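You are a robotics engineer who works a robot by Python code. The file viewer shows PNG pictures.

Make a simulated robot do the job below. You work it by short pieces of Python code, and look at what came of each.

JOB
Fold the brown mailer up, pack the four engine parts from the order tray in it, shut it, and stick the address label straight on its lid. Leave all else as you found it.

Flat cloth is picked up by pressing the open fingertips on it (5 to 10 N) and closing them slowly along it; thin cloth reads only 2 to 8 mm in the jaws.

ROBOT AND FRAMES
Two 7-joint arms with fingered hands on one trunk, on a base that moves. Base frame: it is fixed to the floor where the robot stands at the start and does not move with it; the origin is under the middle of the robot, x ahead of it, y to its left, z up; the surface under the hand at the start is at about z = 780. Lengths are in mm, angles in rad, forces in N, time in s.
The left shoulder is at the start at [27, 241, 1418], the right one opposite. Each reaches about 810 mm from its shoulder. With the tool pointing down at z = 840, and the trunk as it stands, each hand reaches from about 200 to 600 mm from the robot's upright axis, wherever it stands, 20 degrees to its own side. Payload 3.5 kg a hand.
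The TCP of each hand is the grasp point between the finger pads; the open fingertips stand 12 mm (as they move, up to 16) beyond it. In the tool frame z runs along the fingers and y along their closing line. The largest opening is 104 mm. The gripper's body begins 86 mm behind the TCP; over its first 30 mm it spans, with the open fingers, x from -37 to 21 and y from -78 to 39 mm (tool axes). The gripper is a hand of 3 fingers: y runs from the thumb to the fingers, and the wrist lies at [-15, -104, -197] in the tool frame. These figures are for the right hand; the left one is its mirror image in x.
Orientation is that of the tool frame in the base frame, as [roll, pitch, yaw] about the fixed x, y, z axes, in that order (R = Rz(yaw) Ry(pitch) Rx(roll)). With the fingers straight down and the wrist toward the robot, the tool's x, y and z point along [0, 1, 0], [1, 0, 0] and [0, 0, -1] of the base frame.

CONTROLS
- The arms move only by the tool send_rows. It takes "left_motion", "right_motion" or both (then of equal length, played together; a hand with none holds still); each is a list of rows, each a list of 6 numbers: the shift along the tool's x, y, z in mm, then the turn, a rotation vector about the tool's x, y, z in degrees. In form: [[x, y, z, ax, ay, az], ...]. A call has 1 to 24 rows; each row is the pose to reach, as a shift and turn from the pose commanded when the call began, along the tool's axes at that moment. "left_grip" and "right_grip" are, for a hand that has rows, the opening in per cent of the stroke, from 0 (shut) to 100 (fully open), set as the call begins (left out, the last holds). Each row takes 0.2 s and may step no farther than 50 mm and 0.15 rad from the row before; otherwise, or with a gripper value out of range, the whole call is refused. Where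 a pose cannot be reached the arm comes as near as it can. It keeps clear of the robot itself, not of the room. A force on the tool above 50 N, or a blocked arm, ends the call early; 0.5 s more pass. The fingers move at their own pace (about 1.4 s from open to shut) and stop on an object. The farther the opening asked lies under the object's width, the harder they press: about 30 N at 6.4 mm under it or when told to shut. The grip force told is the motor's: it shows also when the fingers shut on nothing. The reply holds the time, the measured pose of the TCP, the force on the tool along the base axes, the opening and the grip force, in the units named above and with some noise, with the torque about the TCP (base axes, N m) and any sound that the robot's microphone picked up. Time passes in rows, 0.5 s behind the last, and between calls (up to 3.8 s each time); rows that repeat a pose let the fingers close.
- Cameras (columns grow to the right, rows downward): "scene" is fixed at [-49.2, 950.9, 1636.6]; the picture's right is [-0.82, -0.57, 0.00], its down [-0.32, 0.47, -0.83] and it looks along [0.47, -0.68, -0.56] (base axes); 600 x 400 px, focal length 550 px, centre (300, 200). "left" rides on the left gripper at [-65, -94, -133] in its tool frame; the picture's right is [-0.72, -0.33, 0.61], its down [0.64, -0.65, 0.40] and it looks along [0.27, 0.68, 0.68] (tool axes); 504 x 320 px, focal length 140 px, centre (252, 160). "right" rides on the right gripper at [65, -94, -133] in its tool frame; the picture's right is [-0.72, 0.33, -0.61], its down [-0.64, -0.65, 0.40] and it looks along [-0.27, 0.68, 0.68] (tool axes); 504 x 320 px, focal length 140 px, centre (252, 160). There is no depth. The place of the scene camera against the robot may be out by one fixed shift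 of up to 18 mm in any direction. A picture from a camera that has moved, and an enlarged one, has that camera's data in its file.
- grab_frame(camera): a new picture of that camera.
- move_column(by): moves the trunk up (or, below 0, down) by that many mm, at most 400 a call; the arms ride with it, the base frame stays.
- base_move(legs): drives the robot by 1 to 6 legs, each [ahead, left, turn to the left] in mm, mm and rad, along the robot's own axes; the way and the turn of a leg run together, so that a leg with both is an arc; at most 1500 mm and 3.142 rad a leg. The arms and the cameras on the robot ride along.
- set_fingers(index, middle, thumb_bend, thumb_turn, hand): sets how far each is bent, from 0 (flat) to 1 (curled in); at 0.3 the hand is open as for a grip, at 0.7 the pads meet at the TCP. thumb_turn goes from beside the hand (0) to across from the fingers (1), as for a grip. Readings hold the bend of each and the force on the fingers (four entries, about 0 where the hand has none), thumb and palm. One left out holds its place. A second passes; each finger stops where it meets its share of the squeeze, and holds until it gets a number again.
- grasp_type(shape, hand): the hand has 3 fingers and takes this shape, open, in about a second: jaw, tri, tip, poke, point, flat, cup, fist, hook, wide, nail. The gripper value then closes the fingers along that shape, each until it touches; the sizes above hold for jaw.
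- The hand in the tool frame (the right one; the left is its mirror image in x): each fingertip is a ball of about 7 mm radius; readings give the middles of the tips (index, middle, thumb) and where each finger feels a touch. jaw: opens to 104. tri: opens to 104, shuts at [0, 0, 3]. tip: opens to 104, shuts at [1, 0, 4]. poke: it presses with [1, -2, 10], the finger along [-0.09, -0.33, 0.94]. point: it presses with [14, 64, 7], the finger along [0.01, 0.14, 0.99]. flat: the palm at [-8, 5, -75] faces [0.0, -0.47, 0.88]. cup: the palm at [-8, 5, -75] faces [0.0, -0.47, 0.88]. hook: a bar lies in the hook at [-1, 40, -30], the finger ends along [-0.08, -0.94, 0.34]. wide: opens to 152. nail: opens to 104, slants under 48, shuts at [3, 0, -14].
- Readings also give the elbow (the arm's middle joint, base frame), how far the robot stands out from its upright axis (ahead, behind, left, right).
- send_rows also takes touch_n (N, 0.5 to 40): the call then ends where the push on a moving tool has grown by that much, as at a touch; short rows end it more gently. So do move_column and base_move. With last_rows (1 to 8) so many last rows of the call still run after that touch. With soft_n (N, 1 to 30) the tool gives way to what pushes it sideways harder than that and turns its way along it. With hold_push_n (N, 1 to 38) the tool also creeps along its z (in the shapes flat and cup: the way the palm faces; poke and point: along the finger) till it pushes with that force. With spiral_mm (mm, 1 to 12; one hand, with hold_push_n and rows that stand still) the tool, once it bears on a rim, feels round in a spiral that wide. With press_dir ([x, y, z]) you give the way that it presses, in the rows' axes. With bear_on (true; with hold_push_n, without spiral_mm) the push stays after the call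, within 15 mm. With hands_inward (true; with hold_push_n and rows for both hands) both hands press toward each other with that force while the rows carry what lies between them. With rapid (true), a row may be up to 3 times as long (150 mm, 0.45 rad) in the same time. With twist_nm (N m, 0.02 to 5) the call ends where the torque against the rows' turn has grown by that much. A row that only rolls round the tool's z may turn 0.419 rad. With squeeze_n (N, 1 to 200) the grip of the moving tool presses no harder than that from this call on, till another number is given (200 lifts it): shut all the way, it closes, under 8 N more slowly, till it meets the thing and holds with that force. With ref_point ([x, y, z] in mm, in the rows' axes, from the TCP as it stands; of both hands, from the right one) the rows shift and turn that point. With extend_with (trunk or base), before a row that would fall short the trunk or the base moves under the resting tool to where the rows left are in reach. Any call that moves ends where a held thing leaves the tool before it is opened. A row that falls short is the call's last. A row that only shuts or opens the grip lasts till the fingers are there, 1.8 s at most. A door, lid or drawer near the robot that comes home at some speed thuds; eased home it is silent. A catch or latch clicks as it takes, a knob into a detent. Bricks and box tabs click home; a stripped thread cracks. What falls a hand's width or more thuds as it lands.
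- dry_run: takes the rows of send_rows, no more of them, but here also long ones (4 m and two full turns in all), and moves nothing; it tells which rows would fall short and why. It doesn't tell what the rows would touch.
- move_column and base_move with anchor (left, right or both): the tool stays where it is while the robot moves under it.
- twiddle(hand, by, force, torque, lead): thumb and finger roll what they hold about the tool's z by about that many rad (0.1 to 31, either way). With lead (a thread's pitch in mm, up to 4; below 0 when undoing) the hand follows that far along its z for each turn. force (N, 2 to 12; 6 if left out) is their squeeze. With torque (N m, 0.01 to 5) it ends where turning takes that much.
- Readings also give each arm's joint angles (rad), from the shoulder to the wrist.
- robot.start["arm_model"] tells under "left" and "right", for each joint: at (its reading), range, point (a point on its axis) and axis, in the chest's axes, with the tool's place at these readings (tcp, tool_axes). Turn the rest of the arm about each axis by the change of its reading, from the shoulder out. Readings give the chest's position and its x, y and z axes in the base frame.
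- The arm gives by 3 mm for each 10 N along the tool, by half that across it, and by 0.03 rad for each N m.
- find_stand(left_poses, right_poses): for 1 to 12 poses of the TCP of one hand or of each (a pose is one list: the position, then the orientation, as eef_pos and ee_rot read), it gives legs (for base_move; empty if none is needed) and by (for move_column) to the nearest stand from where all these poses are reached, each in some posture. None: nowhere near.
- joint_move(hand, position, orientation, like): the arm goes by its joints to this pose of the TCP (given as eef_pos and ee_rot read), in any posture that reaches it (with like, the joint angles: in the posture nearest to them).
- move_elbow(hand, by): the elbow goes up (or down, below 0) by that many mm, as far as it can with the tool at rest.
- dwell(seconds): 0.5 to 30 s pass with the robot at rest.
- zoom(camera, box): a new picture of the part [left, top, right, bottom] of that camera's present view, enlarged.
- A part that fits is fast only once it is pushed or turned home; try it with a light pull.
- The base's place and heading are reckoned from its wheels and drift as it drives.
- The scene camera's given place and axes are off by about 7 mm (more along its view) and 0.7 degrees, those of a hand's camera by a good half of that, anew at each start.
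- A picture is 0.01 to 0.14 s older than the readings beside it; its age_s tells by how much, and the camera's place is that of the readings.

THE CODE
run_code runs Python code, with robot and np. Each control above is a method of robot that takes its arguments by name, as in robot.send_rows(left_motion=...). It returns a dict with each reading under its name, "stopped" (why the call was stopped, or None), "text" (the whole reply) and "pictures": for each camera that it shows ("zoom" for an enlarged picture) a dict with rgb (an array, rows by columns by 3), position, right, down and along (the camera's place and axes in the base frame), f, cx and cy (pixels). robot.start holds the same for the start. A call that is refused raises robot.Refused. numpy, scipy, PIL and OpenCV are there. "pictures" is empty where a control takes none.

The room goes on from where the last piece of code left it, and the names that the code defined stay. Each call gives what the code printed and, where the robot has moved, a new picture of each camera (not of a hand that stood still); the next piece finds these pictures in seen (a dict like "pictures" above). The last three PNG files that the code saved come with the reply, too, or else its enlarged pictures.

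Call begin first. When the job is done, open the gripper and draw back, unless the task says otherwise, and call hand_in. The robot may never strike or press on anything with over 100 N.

Request:
begin()

```text
The code runs in /workdir/runs/start0.
time: 0.0
left_eef_pos: [345.3, -24.7, 1056.6]
left_ee_rot: [3.14, 0.0, 1.571]
left_force: [-0.1, 0.4, -0.5]
left_ft_torque: [0.0, 0.01, 0.02]
left_width: 103.7
left_finger_force: 0.0
left_shape: jaw
left_bend: [0.3, 0.3, 0.3, 0.97]
left_finger forces: [0.0, 0.0, 0.0, 0.0, 0.0, 0.0]
left_fingertips: [[-6.7, 57.2, 3.1], [10.3, 57.9, 4.2], [-0.3, -58.6, 2.0]]
left_joint angles: [0.223, -0.063, -0.93, 1.976, -0.393, -1.735, 0.805]
left_elbow: [101.1, 201.6, 1128.0]
right_eef_pos: [339.2, -330.2, 968.1]
right_ee_rot: [3.141, 0.001, 1.571]
right_force: [0.0, 0.9, -0.3]
right_ft_torque: [-0.01, -0.01, -0.01]
right_width: 103.7
right_finger_force: 0.0
right_shape: jaw
right_bend: [0.3, 0.3, 0.3, 0.97]
right_finger forces: [0.0, 0.0, 0.1, 0.1, 0.0, 0.0]
right_fingertips: [[6.0, 57.8, 3.4], [-10.7, 59.2, 4.3], [0.2, -58.8, 2.3]]
right_joint angles: [-0.356, 0.593, -0.009, 2.084, 0.342, -1.009, 0.337]
right_elbow: [-38.7, -410.0, 1175.2]
trunk travel left (down, up): [-512.0, 242.0]
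robot x, y, heading: [-0.6, -1.8, -0.0]
stands out: [422.0, 240.0, 302.0, 480.0]
chest position: [6.2, -0.6, 1417.8]
chest axes: [[0.9998, 0.0, -0.0196], [0.0, 1.0, 0.0], [0.0196, 0.0, 0.9998]]
at 0 s; pictures: scene, right, left
```

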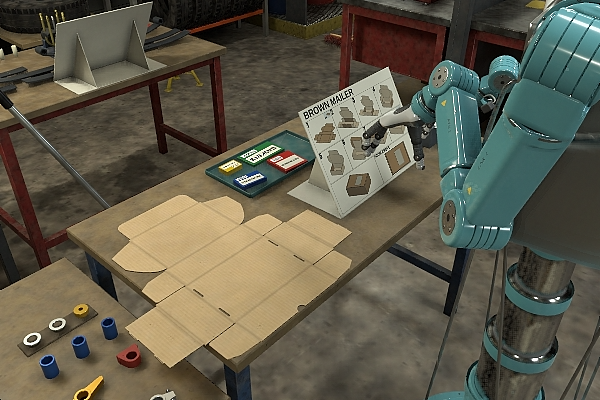

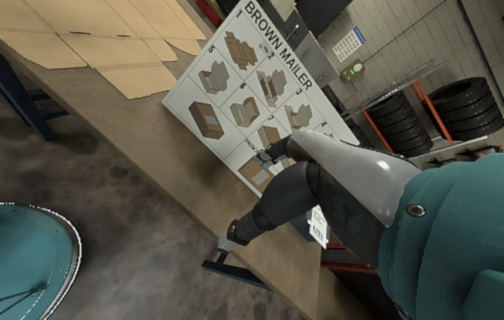

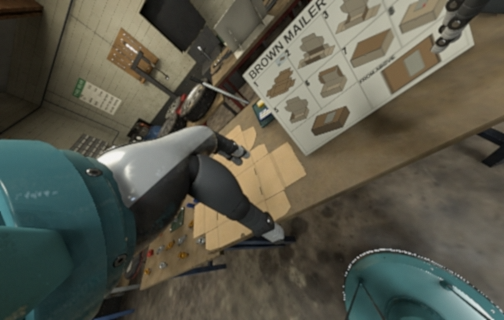

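```python
import numpy as np, json, os
from PIL import Image
print(robot.start.keys())
print(robot.start['arm_model'])
def sv(r,name,key='zoom'):
    Image.fromarray(r['pictures'][key]['rgb']).save(name)
r=robot.zoom(camera='scene',box=[290,60,440,220]); print(r['pictures']['zoom']['rgb'].shape, {k:v for k,v in r['pictures']['zoom'].items() if k!='rgb'}); sv(r,'z1.png')
r=robot.zoom(camera='scene',box=[100,180,370,380]); sv(r,'z2.png')
r=robot.zoom(camera='scene',box=[200,120,320,205]); sv(r,'z3.png')
```

```text
dict_keys(['stopped', 'text', 'time', 'left_eef_pos', 'left_ee_rot', 'left_force', 'left_ft_torque', 'left_width', 'left_finger_force', 'left_shape', 'left_bend', 'left_finger forces', 'left_fingertips', 'left_joint angles', 'left_elbow', 'right_eef_pos', 'right_ee_rot', 'right_force', 'right_ft_torque', 'right_width', 'right_finger_force', 'right_shape', 'right_bend', 'right_finger forces', 'right_fingertips', 'right_joint angles', 'right_elbow', 'trunk travel left (down, up)', 'robot x, y, heading', 'stands out', 'chest position', 'chest axes', 'pictures', 'arm_model'])
{'left': {'at': [0.22358, -0.06248, -0.93044, 1.97571, -0.39183, -1.73433, 0.80442], 'range': [[-1.15192, 2.96706], [-0.40143, 2.56563], [-2.56563, 2.56563], [0.03491, 2.51327], [-2.86234, 2.86234], [-2.00713, 2.00713], [-3.00197, 3.00197]], 'point': [[20.0, 173.5, 0.0], [20.0, 240.5, 0.0], [40.0, 234.9, -88.1], [103.2, 198.7, -288.3], [154.5, 124.6, -262.9], [237.5, -10.0, -158.8], [271.4, -9.9, -202.1]], 'axis': [[0.0, -1.0, 0.0], [0.9751, 0.0, 0.2218], [-0.2214, 0.0625, 0.9732], [-0.7902, -0.5963, -0.1415], [-0.4381, 0.711, -0.55], [-0.5666, -0.6934, -0.445], [-0.6172, -0.0007, 0.7868]], 'slides': [False, False, False, False, False, False, False], 'tcp': [345.7, -24.9, -354.0], 'tool_axes':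 [[-0.0003, 1.0, 0.0006], [0.9998, 0.0003, 0.0194], [0.0194, 0.0006, -0.9998]]}, 'right': {'at': [-0.35675, 0.59289, -0.0082, 2.08462, 0.34296, -1.0095, 0.33667], 'range': [[-1.15192, 2.96706], [-0.40143, 2.56563], [-2.56563, 2.56563], [0.03491, 2.51327], [-2.86234, 2.86234], [-2.00713, 2.00713], [-3.00197, 3.00197]], 'point': [[20.0, -173.5, 0.0], [20.0, -240.5, 0.0], [-6.2, -291.1, -70.3], [-40.5, -408.9, -244.5], [50.8, -397.8, -262.4], [231.9, -344.7, -248.3], [265.9, -344.7, -291.6]], 'axis': [[0.0, -1.0, 0.0], [-0.9371, 0.0, 0.3492], [-0.2896, -0.5588, -0.7771], [0.2027, -0.8293, 0.5207], [0.957, 0.2805, 0.0741], [0.2607, -0.9435, 0.2045], [0.6172, 0.0, -0.7868]], 'slides': [False, False, False, False, False, False, False], 'tcp': [340.2, -329.6, -443.5], 'tool_axes': [[-0.0008, 1.0, -0.0006], [0.9998, 0.0008, 0.0194], [0.0194, -0.0006, -0.9998]]}}
(400, 600, 3) {'position': array([ -49.2,  950.9, 1636.6]), 'right': array([-0.8234, -0.5675,  0.    ]), 'down': array([-0.3206,  0.4651, -0.8252]), 'along': array([ 0.4683, -0.6794, -0.5649]), 'f': 1373.7, 'cx': 137.5, 'cy': 350.0, 'age_s': 0.047}
at 0 s; pictures: z1.png, z2.png, z3.png
```

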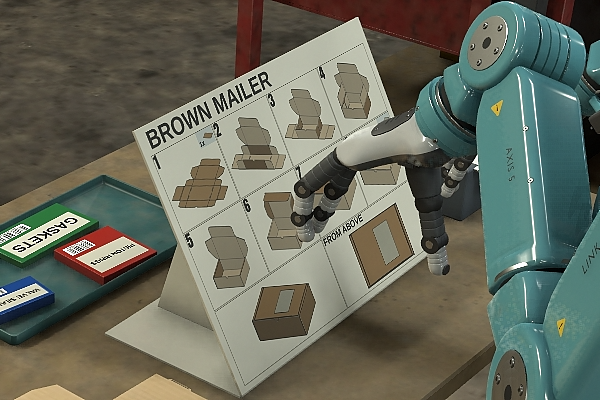

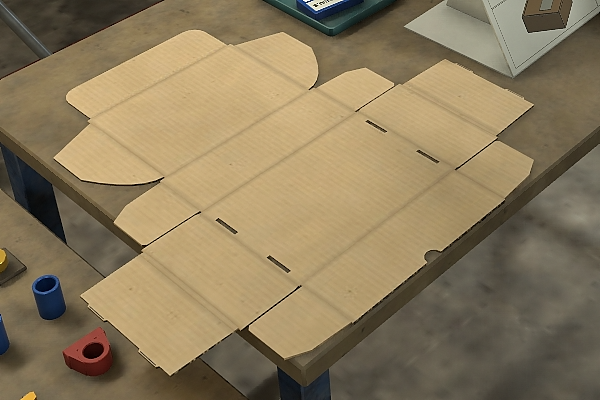

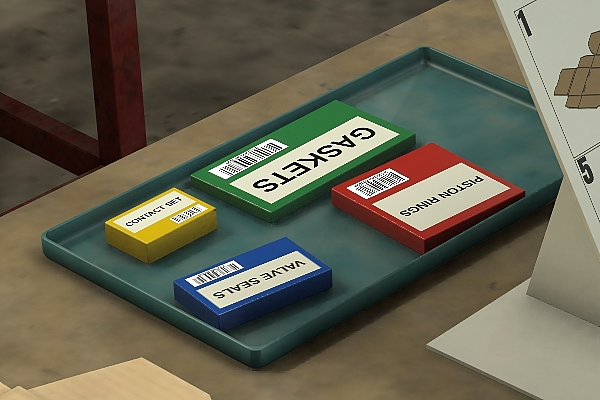

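```python
r=robot.zoom(camera='scene',box=[300,85,385,150]); sv(r,'z1.png')
r=robot.zoom(camera='right',box=[160,0,370,200]); sv(r,'z2.png')
r=robot.zoom(camera='left',box=[235,0,504,160]); sv(r,'z3.png')
```

```text
at 0 s; pictures: z1.png, z2.png, z3.png
```

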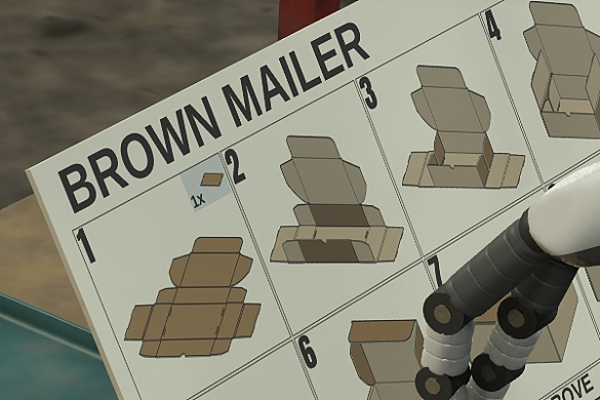

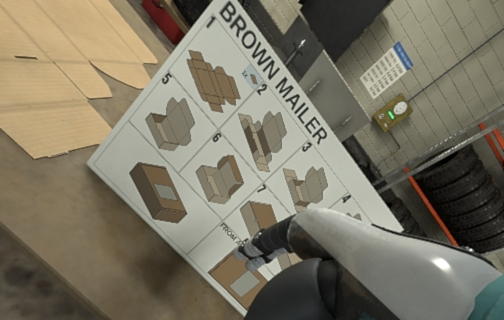

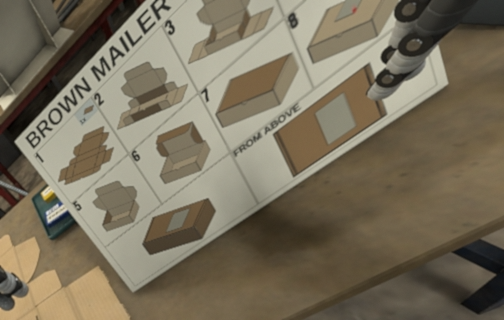

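```python
import cv2
from scipy.spatial.transform import Rotation as Rot
from PIL import ImageDraw
def ray(p,u,v):
    d=np.array(p['along'])+(u-p['cx'])/p['f']*np.array(p['right'])+(v-p['cy'])/p['f']*np.array(p['down'])
    return np.array(p['position'],float),d/np.linalg.norm(d)
def onz(p,u,v,z=780):
    o,d=ray(p,u,v); return o+d*(z-o[2])/d[2]
def proj(p,P):
    P=np.asarray(P,float)-np.array(p['position'])
    w=P@np.array(p['along'])
    return np.stack([p['cx']+p['f']*(P@np.array(p['right']))/w,p['cy']+p['f']*(P@np.array(p['down']))/w],-1)
def ortho(p,x0,x1,y0,y1,z=780,s=1.0,grid=50,name=None):
    # image up = +x, left = +y
    xs=x1-np.arange(int((x1-x0)*s))/s; ys=y1-np.arange(int((y1-y0)*s))/s
    X,Y=np.meshgrid(xs,ys,indexing='ij')
    P=np.stack([X,Y,np.full_like(X,z)],-1)
    uv=proj(p,P).astype(np.float32)
    w=(P-np.array(p['position']))@np.array(p['along'])
    uv[w<=0]=-1000
    im=cv2.remap(p['rgb'],uv[...,0]-0.5,uv[...,1]-0.5,cv2.INTER_CUBIC)
    I=Image.fromarray(im); 
    if grid:
        D=ImageDraw.Draw(I,'RGBA')
        for x in range(int(np.ceil(x0/grid)*grid),int(x1)+1,grid):
            D.line([(0,(x1-x)*s),(I.width,(x1-x)*s)],fill=(0,255,255,70)); D.text((2,(x1-x)*s),str(x),fill=(255,255,0,255))
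        for y in range(int(np.ceil(y0/grid)*grid),int(y1)+1,grid):
            D.line([((y1-y)*s,0),((y1-y)*s,I.height)],fill=(0,255,255,70)); D.text(((y1-y)*s+2,2),str(y),fill=(255,255,0,255))
    if name: I.save(name)
    return I
sc=robot.start['pictures']['scene']
ortho(sc,100,1100,-700,900,s=0.7,grid=100,name='o1.png')
r=robot.zoom(camera='scene',box=[100,180,370,380]); zb=r['pictures']['zoom']
ortho(zb,200,900,0,750,s=1.3,grid=50,name='o2.png')
```

```text
at 0 s; pictures: o1.png, o2.png
```

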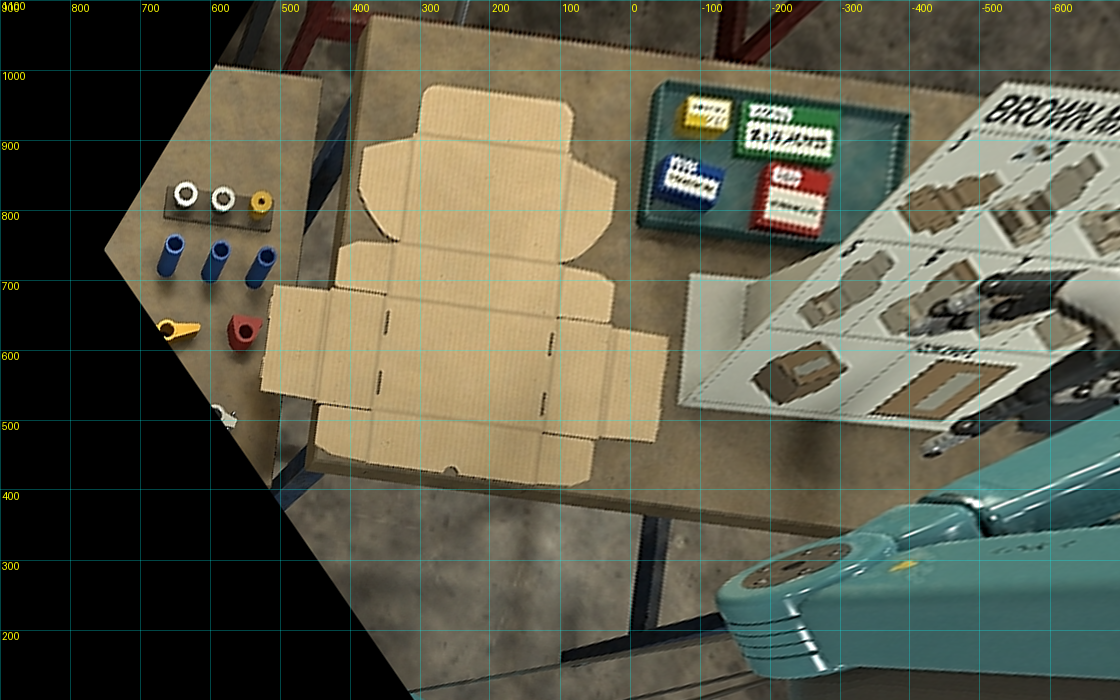

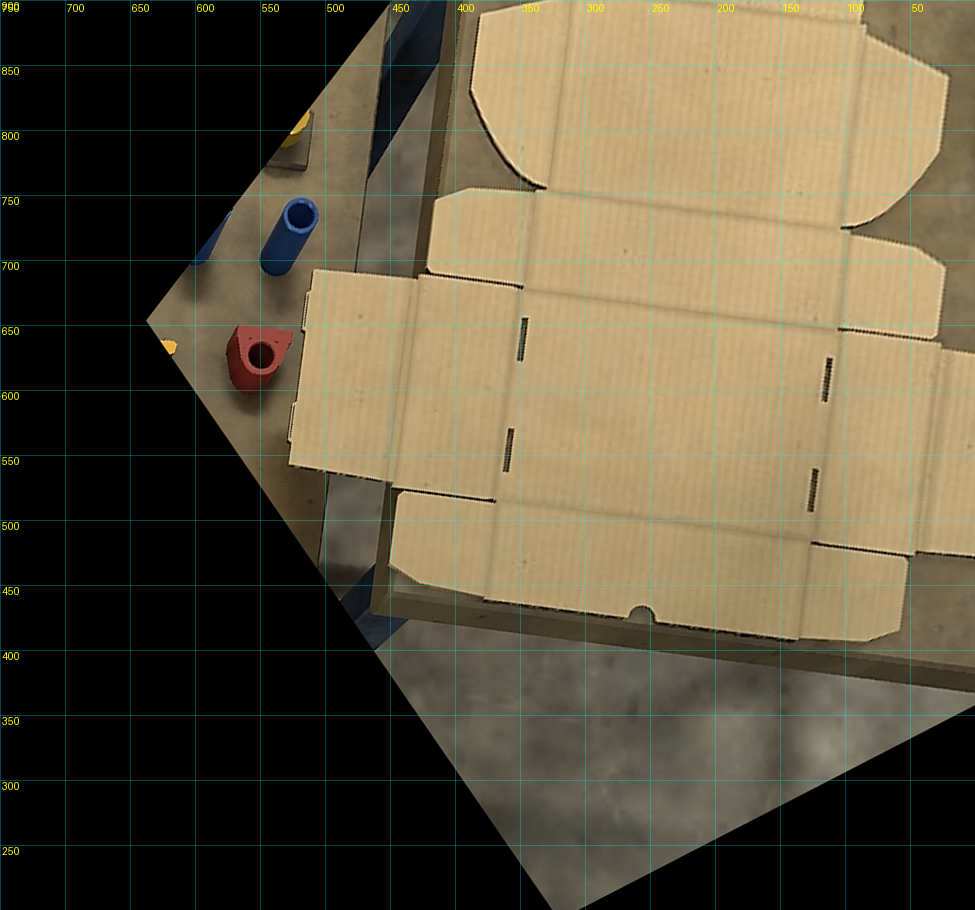

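```python
r=robot.zoom(camera='right',box=[270,170,370,270]); sv(r,'z1.png')
r=robot.zoom(camera='left',box=[360,0,504,110]); sv(r,'z2.png')
r=robot.zoom(camera='scene',box=[380,60,600,260]); sv(r,'z3.png')
```

```text
at 0 s; pictures: z1.png, z2.png, z3.png
```

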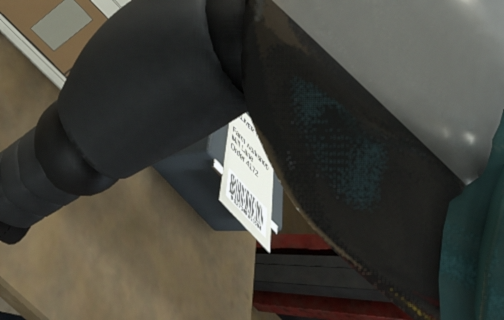

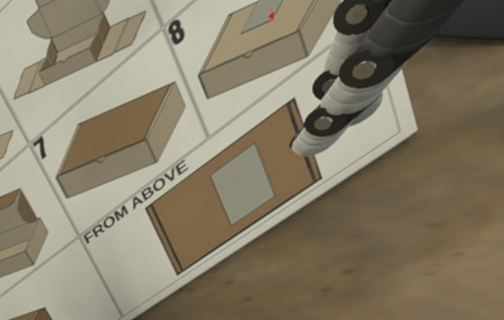

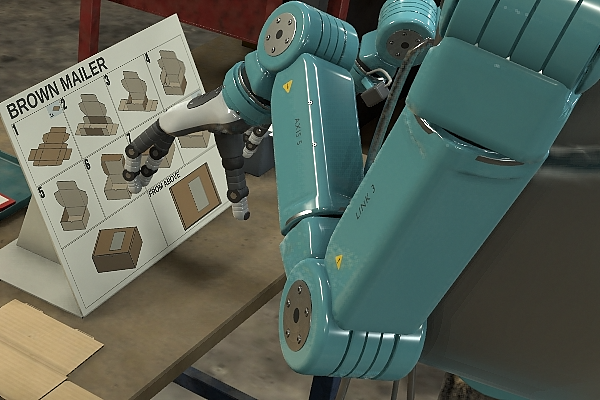

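```python
lib = r'''
import numpy as np, cv2
from PIL import Image, ImageDraw
from scipy.spatial.transform import Rotation as Rot, Slerp
np.set_printoptions(precision=1,suppress=True,linewidth=160)
class G: pass
def upd(r):
    if 'left_eef_pos' in r or 'right_eef_pos' in r:
        for k,v in r.items():
            if k not in('pictures',): G.S[k]=v
    return r
def pose(h):
    return np.array(G.S[h+'_eef_pos'],float), Rot.from_euler('xyz',G.S[h+'_ee_rot']).as_matrix()
def cmd(h):
    return G.C[h] if G.C.get(h) is not None else pose(h)
def sync(h=None):
    for k in ([h] if h else ['left','right']): G.C[k]=None
def Rx(a): return Rot.from_euler('x',a,degrees=True).as_matrix()
def Ry(a): return Rot.from_euler('y',a,degrees=True).as_matrix()
def Rz(a): return Rot.from_euler('z',a,degrees=True).as_matrix()
RD=np.array([[0,1,0],[1,0,0],[0,0,-1.]])
def eul(R): return Rot.from_matrix(R).as_euler('xyz').tolist()
def interp(p0,R0,p1,R1,n):
    rv=Rot.from_matrix(R0.T@R1).as_rotvec()
    return [(p0+(p1-p0)*t, R0@Rot.from_rotvec(rv*t).as_matrix()) for t in np.arange(1,n+1)/n]
def nsteps(p0,R0,p1,R1,ds=30,da=0.12):
    a=np.linalg.norm(Rot.from_matrix(R0.T@R1).as_rotvec())
    return max(1,int(np.ceil(max(np.linalg.norm(p1-p0)/ds,a/da)-1e-6)))
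def torows(h,poses):
    p0,R0=cmd(h)
    return [list(map(float,np.r_[R0.T@(p-p0),np.degrees(Rot.from_matrix(R0.T@R).as_rotvec())])) for p,R in poses]
def dense(h,wps,ds=30,da=0.12):
    p0,R0=cmd(h); out=[]
    for w in wps:
        p,R=w
        p=p0 if p is None else np.array(p,float); R=R0 if R is None else R
        out+=interp(p0,R0,p,R,nsteps(p0,R0,p,R,ds,da)); p0,R0=p,R
    return out
def brief(h):
    S=G.S; p,R=pose(h)
    s=f"{h}: p={p} F={np.array(S[h+'_force'])} T={S[h+'_ft_torque']} w={S[h+'_width']} gf={S[h+'_finger_force']} ff={S[h+'_finger forces']}"
    if hasattr(G,'W0'): s+=f" W={toW(p)}"
    return s
def extra(r):
    keys=('time:','left_','right_','trunk travel','robot x','stands out','chest ','at ')
    return ' | '.join(l for l in r['text'].split('\n') if l.strip() and not l.startswith(keys))
def play(L=None,Rr=None,quiet=False,**kw):
    n=max(len(L or []),len(Rr or []))
    if L: L=L+[L[-1]]*(n-len(L))
    if Rr: Rr=Rr+[Rr[-1]]*(n-len(Rr))
    i=0
    while i<n:
        a=dict(kw)
        if L: a['left_motion']=torows('left',L[i:i+24])
        if Rr: a['right_motion']=torows('right',Rr[i:i+24])
        r=upd(robot.send_rows(**a))
        for h,P in(('left',L),('right',Rr)):
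            if P:
                tgt=P[i:i+24][-1]
                p,R=pose(h)
                err=np.linalg.norm(p-tgt[0]); ea=np.linalg.norm(Rot.from_matrix(R.T@tgt[1]).as_rotvec())
                F=np.linalg.norm(G.S[h+'_force'])
                if r['stopped'] or err>3+0.35*F or ea>0.06 or 'hold_push_n' in kw or 'soft_n' in kw or F<1.5:
                    G.C[h]=None
                    if not r['stopped'] and 'hold_push_n' not in kw and (err>3+0.35*F or ea>0.06): print('  !short',h,round(err,1),round(ea,3))
                else: G.C[h]=tgt
        e=extra(r)
        if e and not quiet: print('  >',e)
        if r['stopped']:
            if not quiet: print('  stopped:',r['stopped'])
            break
        i+=24
    if not quiet:
        for h,P in(('left',L),('right',Rr)):
            if P: print(brief(h))
    return r
def go(h,*wps,ds=30,da=0.12,grip=None,hold=0,**kw):
    P=dense(h,wps,ds,da); P=P+[P[-1]]*hold
    if grip is not None: kw[h+'_grip']=grip
    return play(L=P,**kw) if h=='left' else play(Rr=P,**kw)
def go2(wl,wr,ds=30,da=0.12,**kw):
    return play(dense('left',wl,ds,da),dense('right',wr,ds,da),**kw)
def rel(h,d,**kw):
    p,R=cmd(h); return go(h,(p+np.array(d,float),R),**kw)
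def dry(h,*wps):
    P=[(np.array(p,float),R) for p,R in wps]
    r=robot.dry_run(**{h+'_motion':torows(h,P)}); print(r['text']); return r
def zoom(cam,box,name=None):
    r=robot.zoom(camera=cam,box=[int(b) for b in box]); p=r['pictures']['zoom']
    if name: Image.fromarray(p['rgb']).save(name)
    return p
def grab(cam,name=None):
    r=robot.grab_frame(camera=cam); p=r['pictures'][cam]
    if name: Image.fromarray(p['rgb']).save(name)
    return p
def shape(h,s):
    r=upd(robot.grasp_type(shape=s,hand=h)); print(h,s,G.S[h+'_fingertips'],G.S[h+'_bend'],extra(r)); return r
def fingers(h,**k):
    r=upd(robot.set_fingers(hand=h,**k)); print(h,G.S[h+'_fingertips'],G.S[h+'_bend'],G.S[h+'_finger forces'],extra(r)); return r
def tips(h):
    p,R=pose(h); return np.array(G.S[h+'_fingertips'])@R.T+p
'''
open('lib1.py','w').write(lib); exec(lib)
G.S=dict(robot.start); G.C={}
go2([([300,100,1130],RD)],[([280,-380,1130],RD)])
zoom('scene',[295,60,435,225],'z1.png')
zoom('scene',[345,65,430,140],'z2.png')
zoom('scene',[325,125,425,205],'z3.png')
```

```text
!short left 5.9 0.002
  !short right 4.9 0.002
  > left hand out of reach, approached as far as the arm can: row 6 (row 6: joint 4, 6 at its end (1 is at the shoulder); short by 7.0 mm and 0.0 rad) | right hand out of reach, approached as far as the arm can: row 6 (row 6: joint 4 at its end (1 is at the shoulder); short by 5.0 mm and 0.0 rad) | left joints allow a turn about the tool's z of: [0.0, 0.0] | right joints allow a turn about the tool's z of: [0.0, -4.014]
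left: p=[ 302.9   95.7 1127.1] F=[0.1 0.1 0.2] T=[0.0, -0.01, 0.01] w=103.7 gf=0.1 ff=[0.0, 0.0, 0.0, 0.0, 0.0, 0.0]
right: p=[ 282.5 -379.4 1125.8] F=[ 0.4  0.9 -0.3] T=[-0.01, 0.02, 0.0] w=103.6 gf=0.1 ff=[0.1, 0.0, 0.0, 0.0, 0.1, 0.0]
at 2 s; pictures: scene, right, left, z1.png, z2.png, z3.png
```

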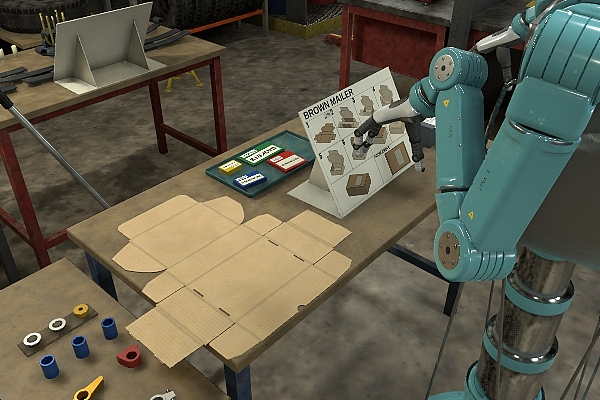

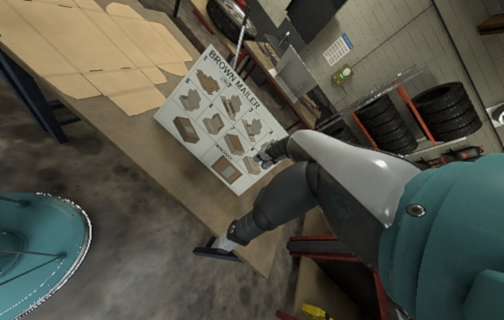

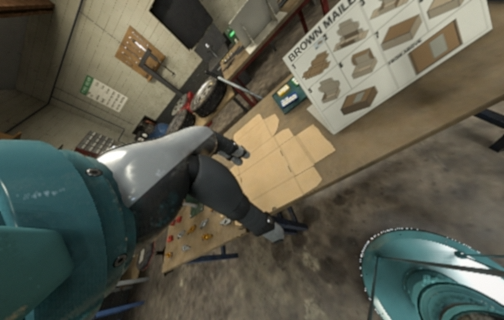

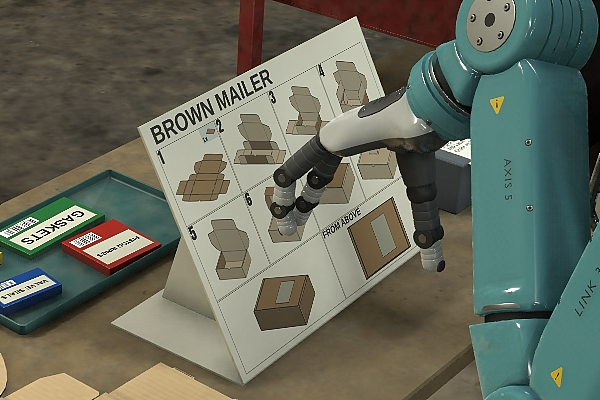

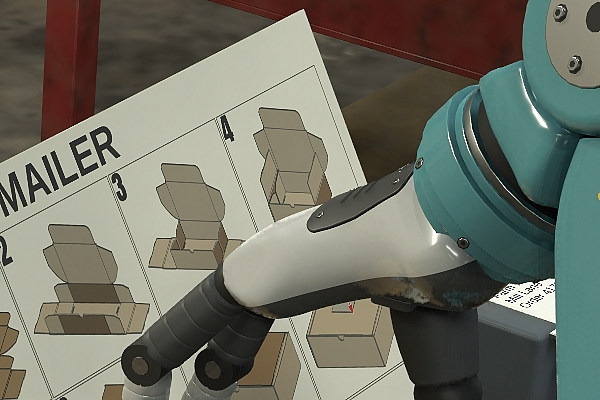

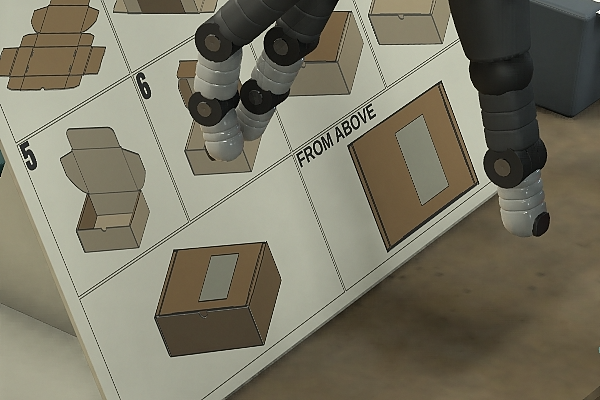

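```python
p=zoom('right',[150,40,300,200])
print(p['rgb'].shape,p['f'])
pr=seen['right']
# collect tiles for a high-res rectified card
def mosaic(cam,box,tile=(84,53)):
    out=[]
    x=box[0]
    for y in np.arange(box[1],box[3],tile[1]-4):
        for x in np.arange(box[0],box[2],tile[0]-4):
            out.append(zoom(cam,[x,y,x+tile[0],y+tile[1]]))
    return out
def stitch(tiles,base,box,k=6):
    W=int((box[2]-box[0])*k);H=int((box[3]-box[1])*k)
    U,V=np.meshgrid(box[0]+(np.arange(W)+.5)/k,box[1]+(np.arange(H)+.5)/k)
    out=np.zeros((H,W,3),np.uint8)
    for t in tiles:
        u=(U-base['cx'])/base['f']*t['f']+t['cx']; v=(V-base['cy'])/base['f']*t['f']+t['cy']
        h,w=t['rgb'].shape[:2]
        m=(u>1)&(u<w-1)&(v>1)&(v<h-1)
        im=cv2.remap(t['rgb'],(u-.5).astype(np.float32),(v-.5).astype(np.float32),cv2.INTER_LINEAR)
        out[m]=im[m]
    q=dict(base); q['rgb']=out; q['f']=base['f']*k; q['cx']=(base['cx']-box[0])*k; q['cy']=(base['cy']-box[1])*k
    return q
box=[150,40,300,200]
q=stitch(mosaic('right',box),pr,box)
src=(np.float32([[211,44],[298,128],[240,195],[152,115]])-[150,40])*6
H=cv2.getPerspectiveTransform(src.astype(np.float32),np.float32([[20,20],[1180,20],[1180,880],[20,880]]))
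Image.fromarray(cv2.warpPerspective(q['rgb'],H,(1200,900))).save('z1.png')
```

```text
(320, 504, 3) 279.4
at 2 s; pictures: z1.png
```

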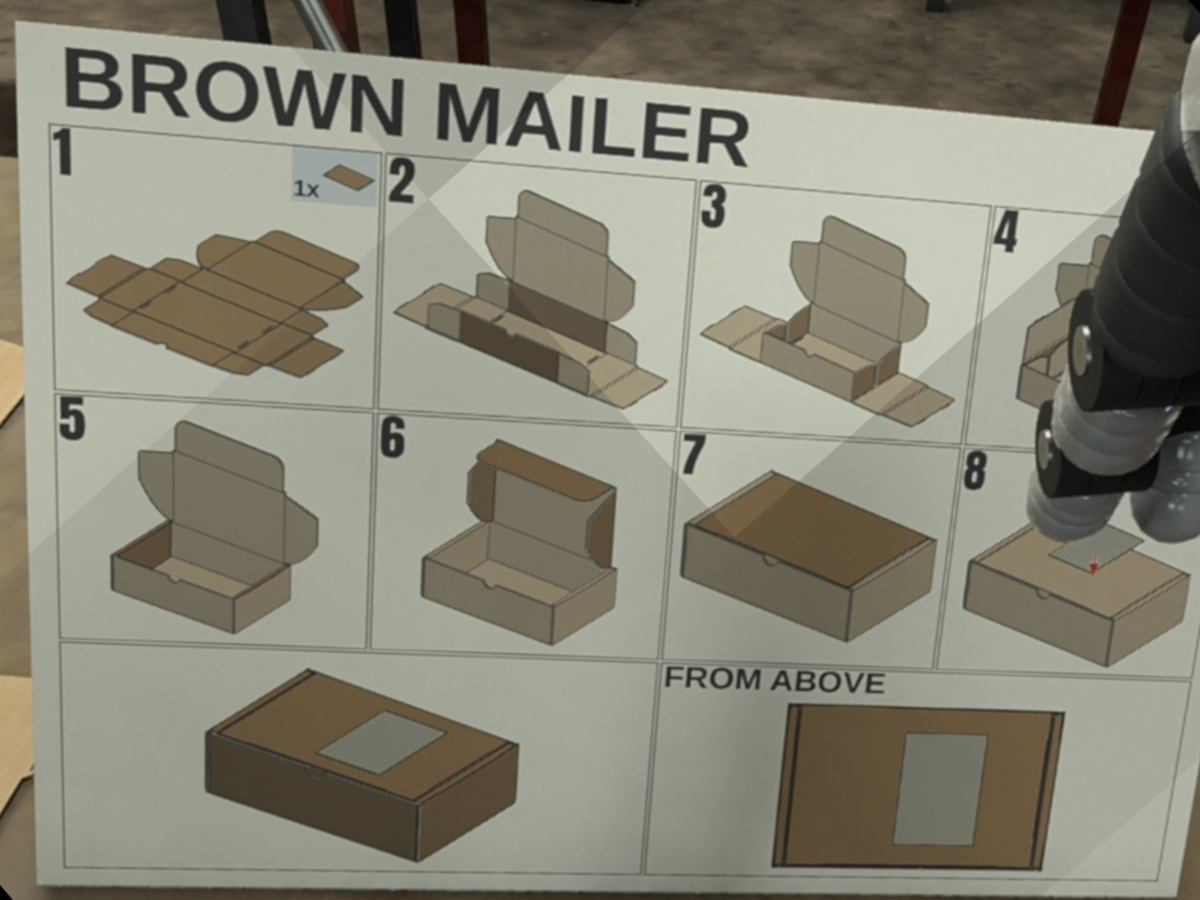

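```python
box=[100,180,370,380]
hs=stitch(mosaic('scene',box,tile=(100,66)),seen['scene'],box)
Image.fromarray(hs['rgb']).save('z1.png')
ortho(hs,380,1000,-80,560,z=783,s=2,grid=50,name='o2.png')
flat_hs=hs
```

```text
Traceback (most recent call last):
  File "code7", line 3, in <module>
    hs=stitch(mosaic('scene',box,tile=(100,66)),seen['scene'],box)
              ~~~~~~^^^^^^^^^^^^^^^^^^^^^^^^^^^
  File "code6", line 11, in mosaic
    out.append(zoom(cam,[x,y,x+tile[0],y+tile[1]]))
               ~~~~^^^^^^^^^^^^^^^^^^^^^^^^^^^^^^^
Refused: 432 is not a number from 0 to 400
at 2 s; pictures: 032_zoom.png, 033_zoom.png, 034_zoom.png
```

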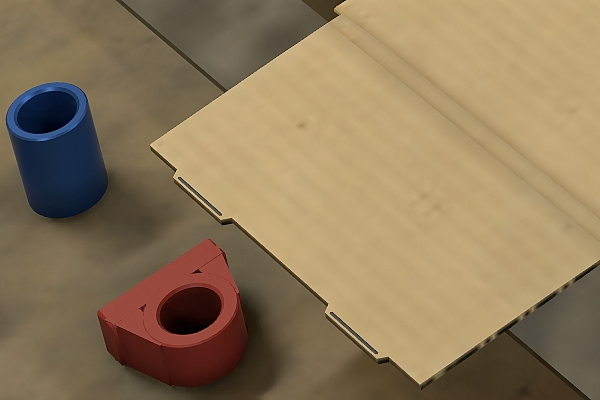

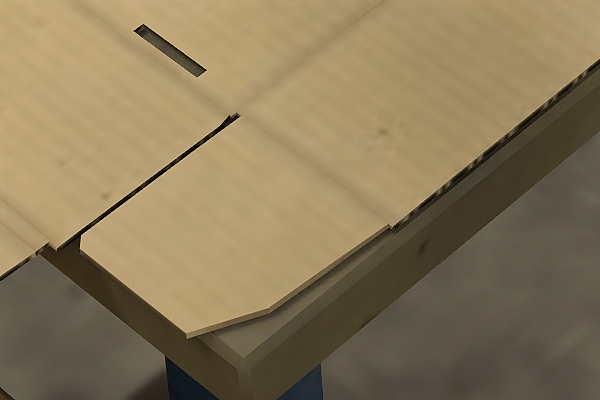

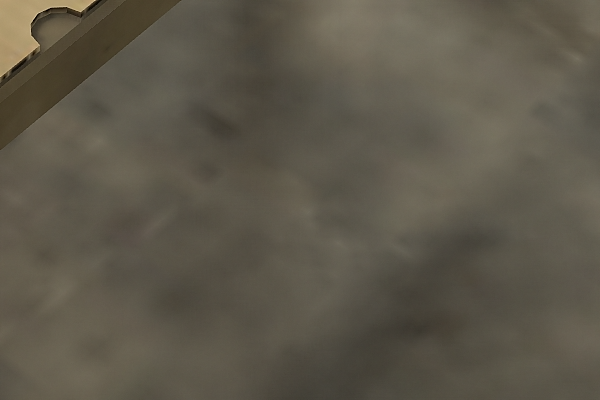

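```python
lib2=r'''
SZ={'scene':(600,400),'left':(504,320),'right':(504,320)}
def hires(cam,box,k=6,name=None):
    W0,H0=SZ[cam]; tw,th=int(W0/k),int(H0/k)
    box=[max(0,int(box[0])),max(0,int(box[1])),min(W0,int(box[2])),min(H0,int(box[3]))]
    base=grab(cam)
    tiles=[]
    ys=list(range(box[1],max(box[1]+1,box[3]-3),th-4)); xs=list(range(box[0],max(box[0]+1,box[2]-3),tw-4))
    for y in ys:
        for x in xs:
            x_=min(x,W0-tw); y_=min(y,H0-th)
            tiles.append(zoom(cam,[x_,y_,x_+tw,y_+th]))
    q=stitch(tiles,base,box,k)
    if name: Image.fromarray(q['rgb']).save(name)
    return q
'''
open('lib2.py','w').write(lib2); exec(lib2)
hs=hires('scene',[100,180,370,380],name='z1.png')
ortho(hs,380,1000,-80,560,z=783,s=2,grid=50,name='o2.png')
flat_hs=hs
```

```text
at 2 s; pictures: z1.png, o2.png
```

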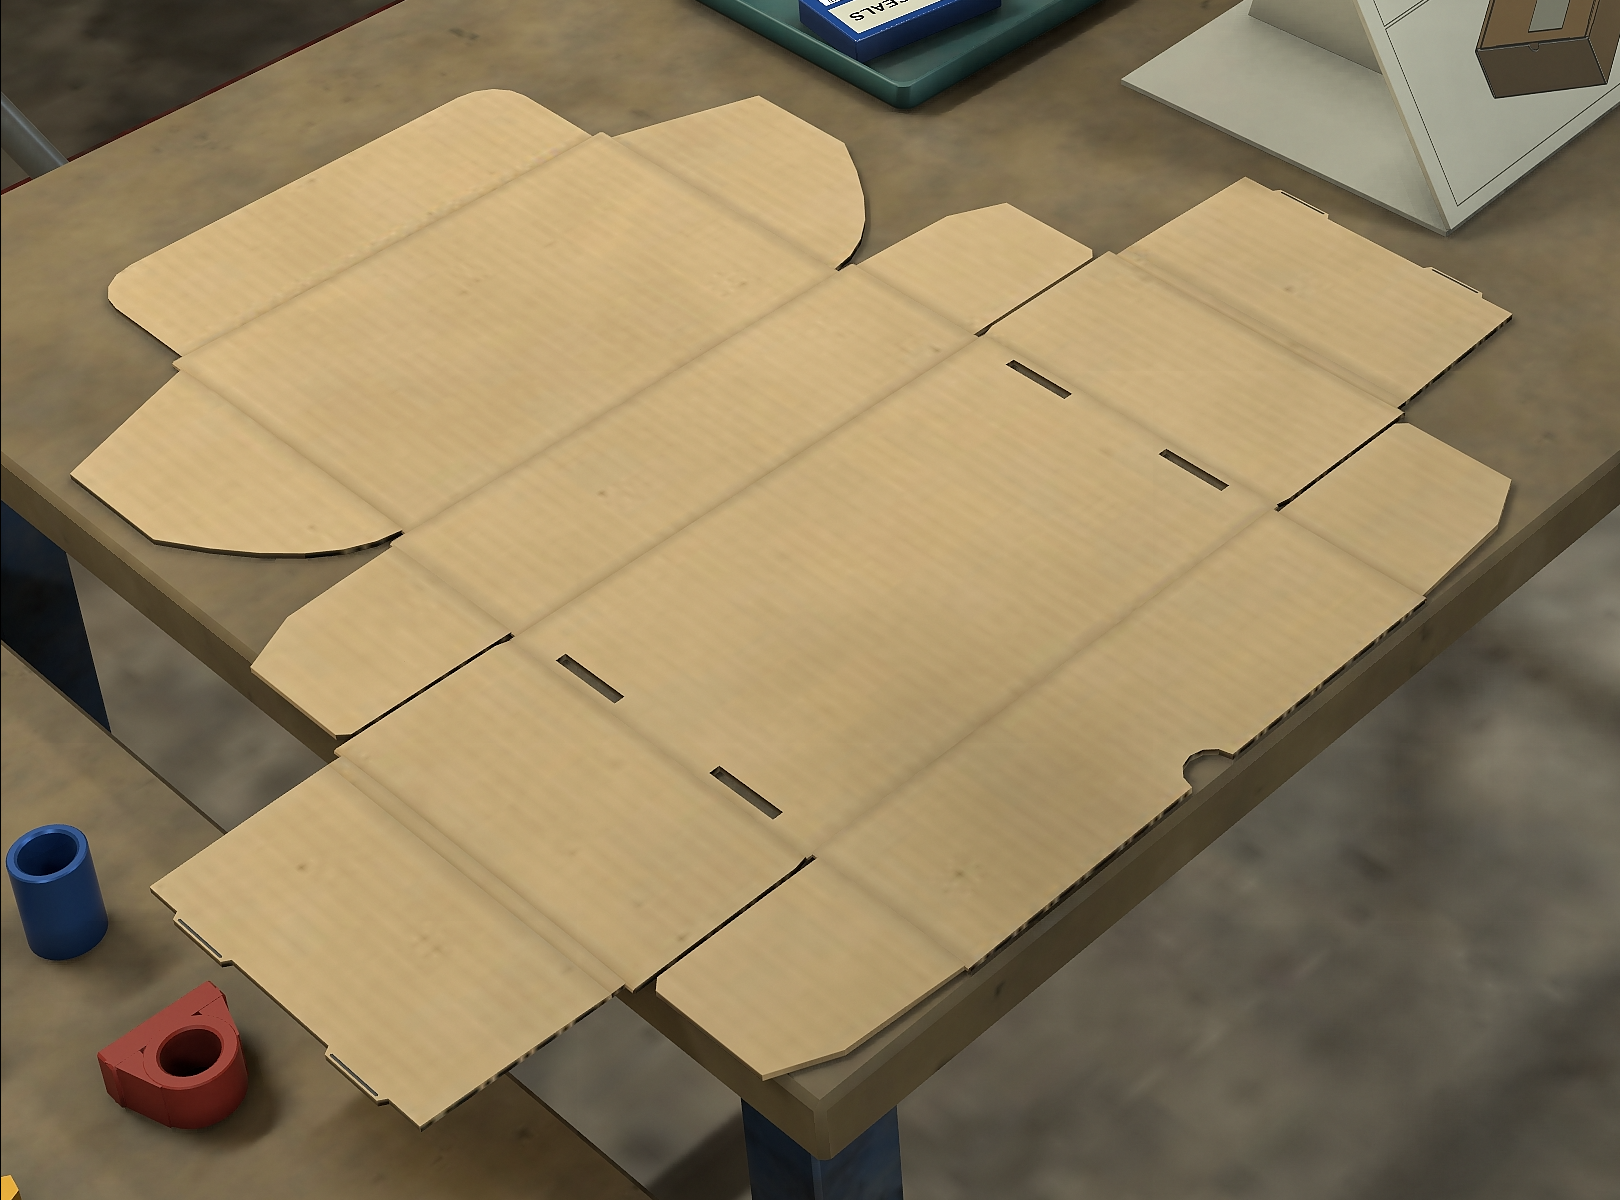

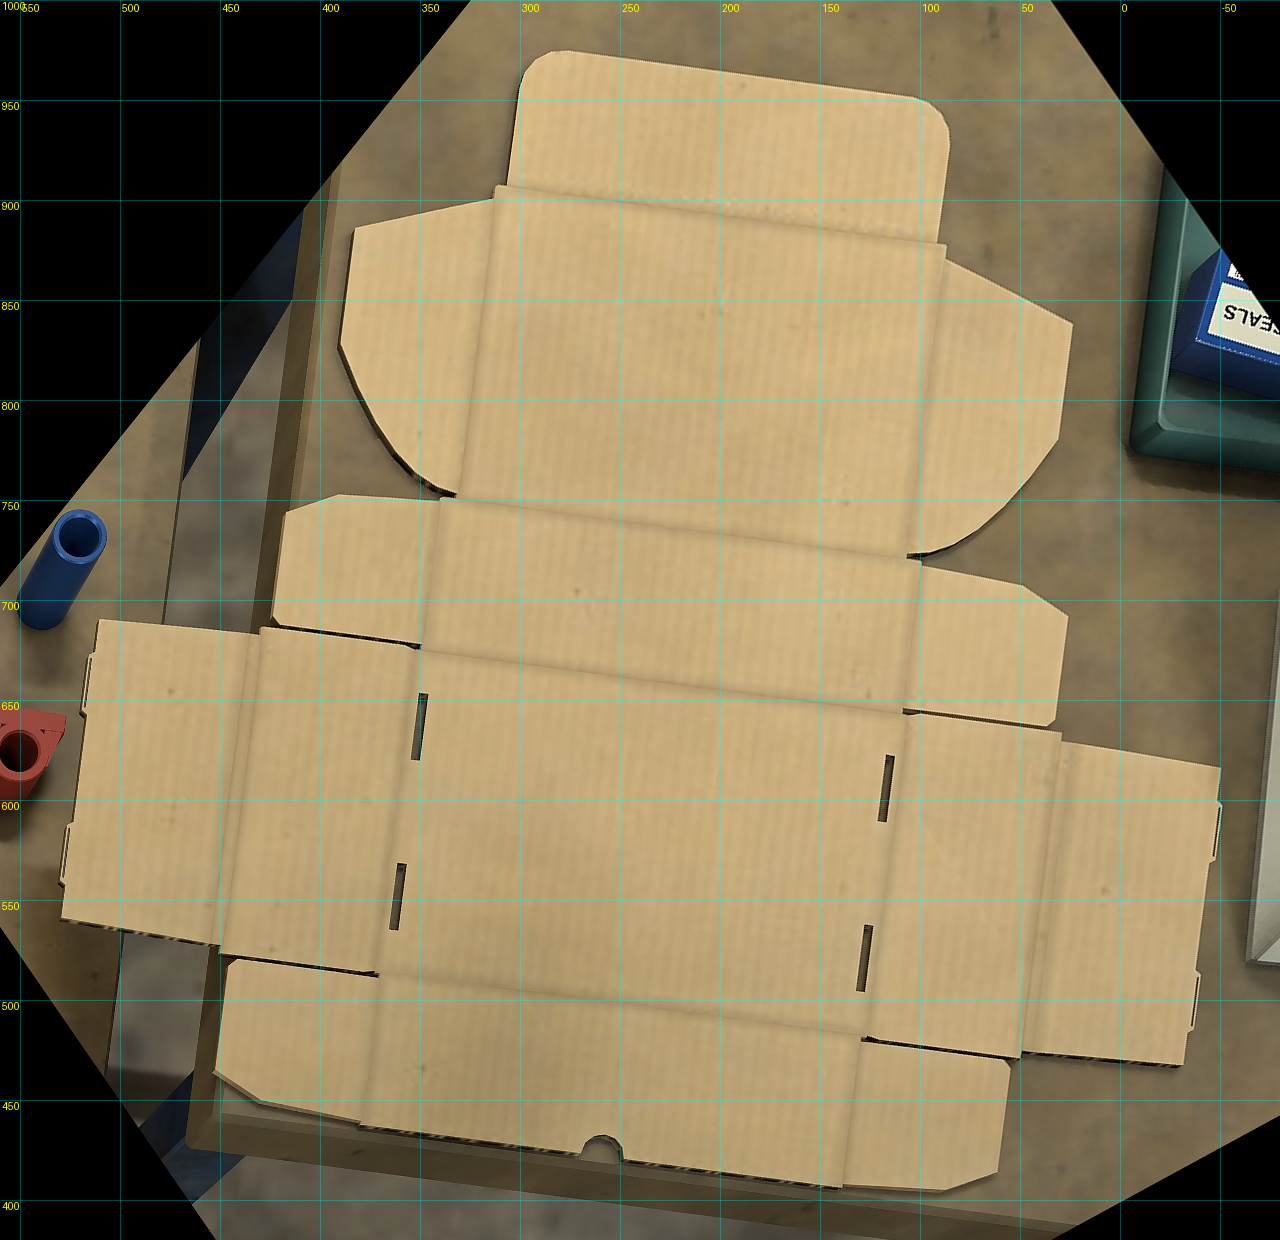

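```python
lib3=r'''
def setW(x,y,deg,z=780.):
    G.W0=np.array([x,y,z]); G.WR=Rz(deg)
def toW(p): return (np.asarray(p,float)-G.W0)@G.WR
def W(*a):
    p=np.asarray(a[0] if len(a)==1 else a,float); return p@G.WR.T+G.W0
def camW(p,shift=(0,0,0)):
    q=dict(p); q['position']=toW(np.array(p['position'])+np.array(shift))
    for k in('right','down','along'): q[k]=np.array(p[k])@G.WR
    return q
'''
open('lib3.py','w').write(lib3); exec(lib3)
setW(578.4,239.3,-7.45)
ortho(camW(hs),-200,420,-320,320,z=3,s=2,grid=20,name='o2.png')
```

```text
at 2 s; pictures: o2.png
```

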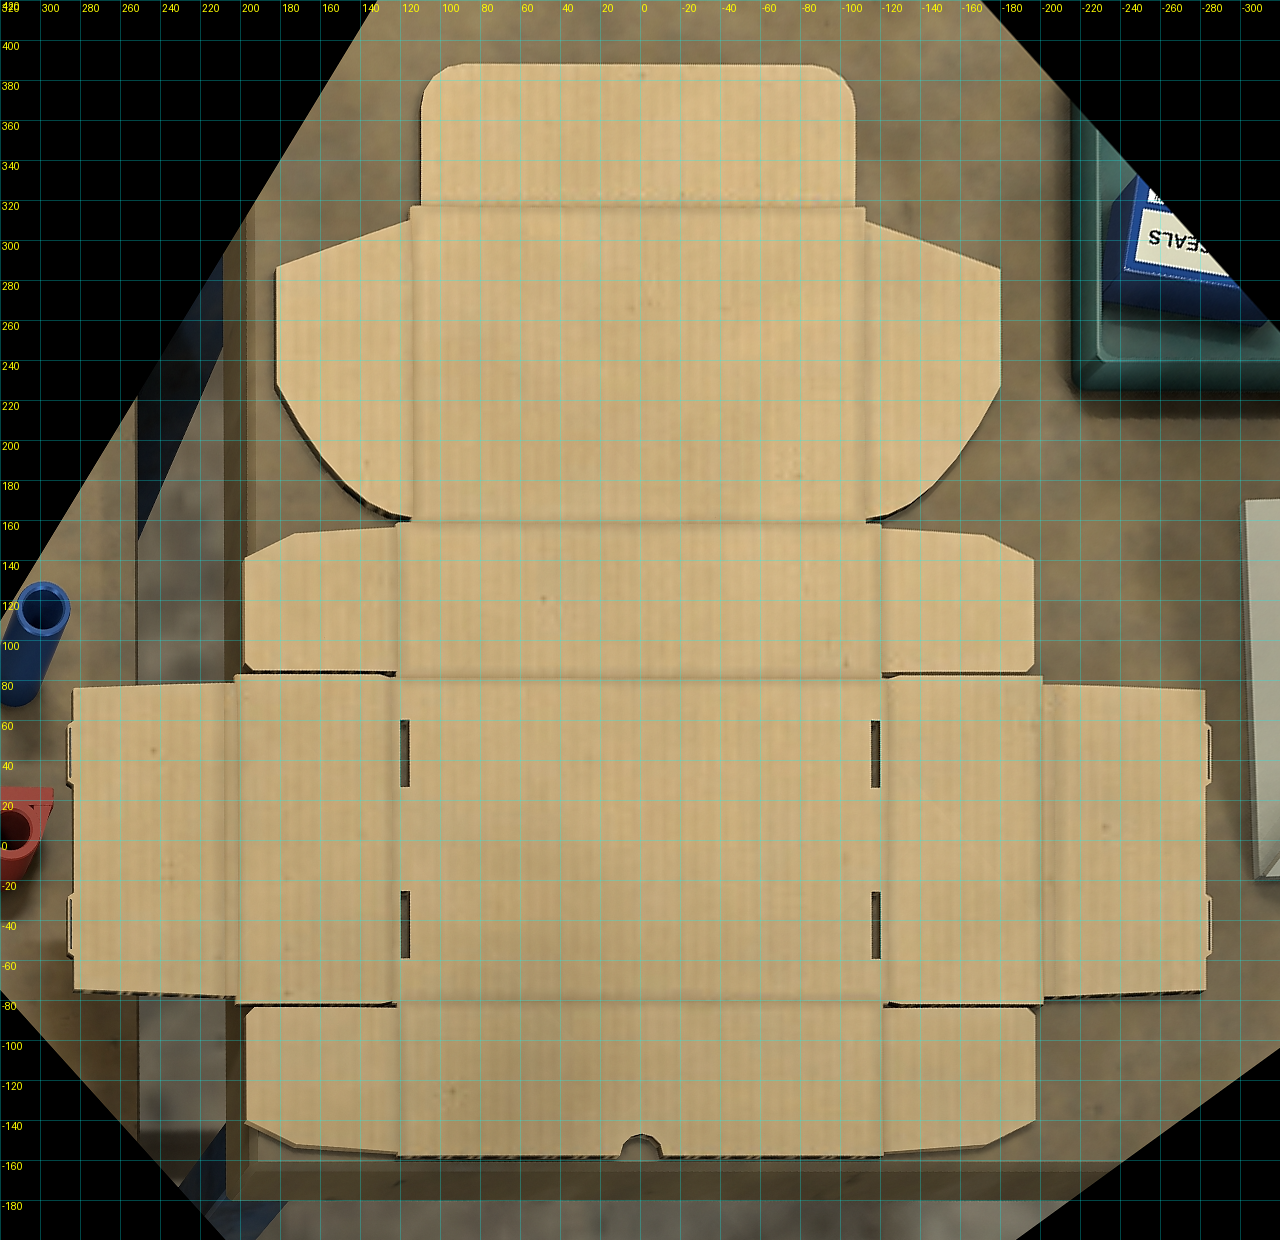

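```python
lib4=r'''
from scipy.optimize import least_squares
AM=robot.start['arm_model']
def _rot(a,t):
    K=np.array([[0,-a[2],a[1]],[a[2],0,-a[0]],[-a[1],a[0],0]]); return np.eye(3)+np.sin(t)*K+(1-np.cos(t))*K@K
_AM={h:{k:np.array(v,float) for k,v in AM[h].items()} for h in AM}
for h in _AM: _AM[h]['axis']/=np.linalg.norm(_AM[h]['axis'],axis=1)[:,None]
def chest(): return np.array(G.S['chest position'],float), np.array(G.S['chest axes'],float).T
def fk(h,q,ch=None,full=False):
    m=_AM[h]; c,Rc=ch or chest()
    R=Rc.copy(); t=c.copy(); pts=[];axs=[]
    for i in range(7):
        p=m['point'][i]; pts.append(R@p+t); axs.append(R@m['axis'][i])
        Ri=_rot(m['axis'][i],q[i]-m['at'][i])
        t=t+R@(p-Ri@p); R=R@Ri
    P=R@m['tcp']+t; RT=R@m['tool_axes'].T
    return (P,RT,np.array(pts),np.array(axs)) if full else (P,RT)
def ik(h,p,R,q0=None,ch=None,it=80,margin=0.02,center=0.0):
    m=_AM[h]; q=np.array(G.S[h+'_joint angles'] if q0 is None else q0,float)
    lo,hi=m['range'][:,0]+margin,m['range'][:,1]-margin
    q=np.clip(q,lo,hi)
    for k in range(it):
        P,RT,pts,axs=fk(h,q,ch,True)
        e=np.r_[(p-P)/200,Rot.from_matrix(R@RT.T).as_rotvec()]
        if np.linalg.norm(e)<1e-3 and (center==0 or k>30): break
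        J=np.vstack([np.cross(axs,P-pts).T/200,axs.T])
        act=np.ones(7)
        for _ in range(3):
            Ja=J*act
            Jp=Ja.T@np.linalg.inv(Ja@Ja.T+2e-3*np.eye(6))
            dq=Jp@e
            if center and k<30:
                g=-center*((q-(lo+hi)/2)/((hi-lo)/2))**5
                dq+=(np.eye(7)-Jp@Ja)@(g*act)
            bad=((q+dq<lo)&(q<=lo+1e-6))|((q+dq>hi)&(q>=hi-1e-6))
            if not (bad&(act>0)).any(): break
            act[bad]=0
        dq*=act
        n=np.abs(dq).max()
        if n>0.3: dq*=0.3/n
        q=np.clip(q+dq,lo,hi)
    P,RT=fk(h,q,ch)
    return q,np.linalg.norm(p-P),np.linalg.norm(Rot.from_matrix(R@RT.T).as_rotvec())
'''
open('lib4.py','w').write(lib4); exec(lib4)
for h in('left','right'):
    P,R,pts,ax=fk(h,G.S[h+'_joint angles'],full=True); print(P,pose(h)[0],pts[3],G.S[h+'_elbow'],pts[5])
    print(np.linalg.norm(pts[3]-pts[1]),np.linalg.norm(pts[5]-pts[3]))
pl=hires('left',[200,150,504,320],k=3,name='z1.png')
ortho(pl,-400,700,-500,700,z=250,s=0.8,grid=100,name='o1.png')
ortho(grab('right'),-400,700,-500,700,z=250,s=0.8,grid=100,name='o2.png')
```

```text
[ 302.6   94.6 1126.7] [ 302.9   95.7 1127.1] [  81.6  262.2 1119.9] [84.1, 262.5, 1117.4] [ 198.2  110.1 1324. ]
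302.96160223016 279.9328844816658
[ 281.5 -379.8 1126.3] [ 282.5 -379.4 1125.8] [ -82.4 -468.5 1248.3] [-83.6, -469.7, 1247.8] [ 177.  -394.9 1323.5]
302.98499457385975 279.8896627797811
at 2 s; pictures: z1.png, o1.png, o2.png
```

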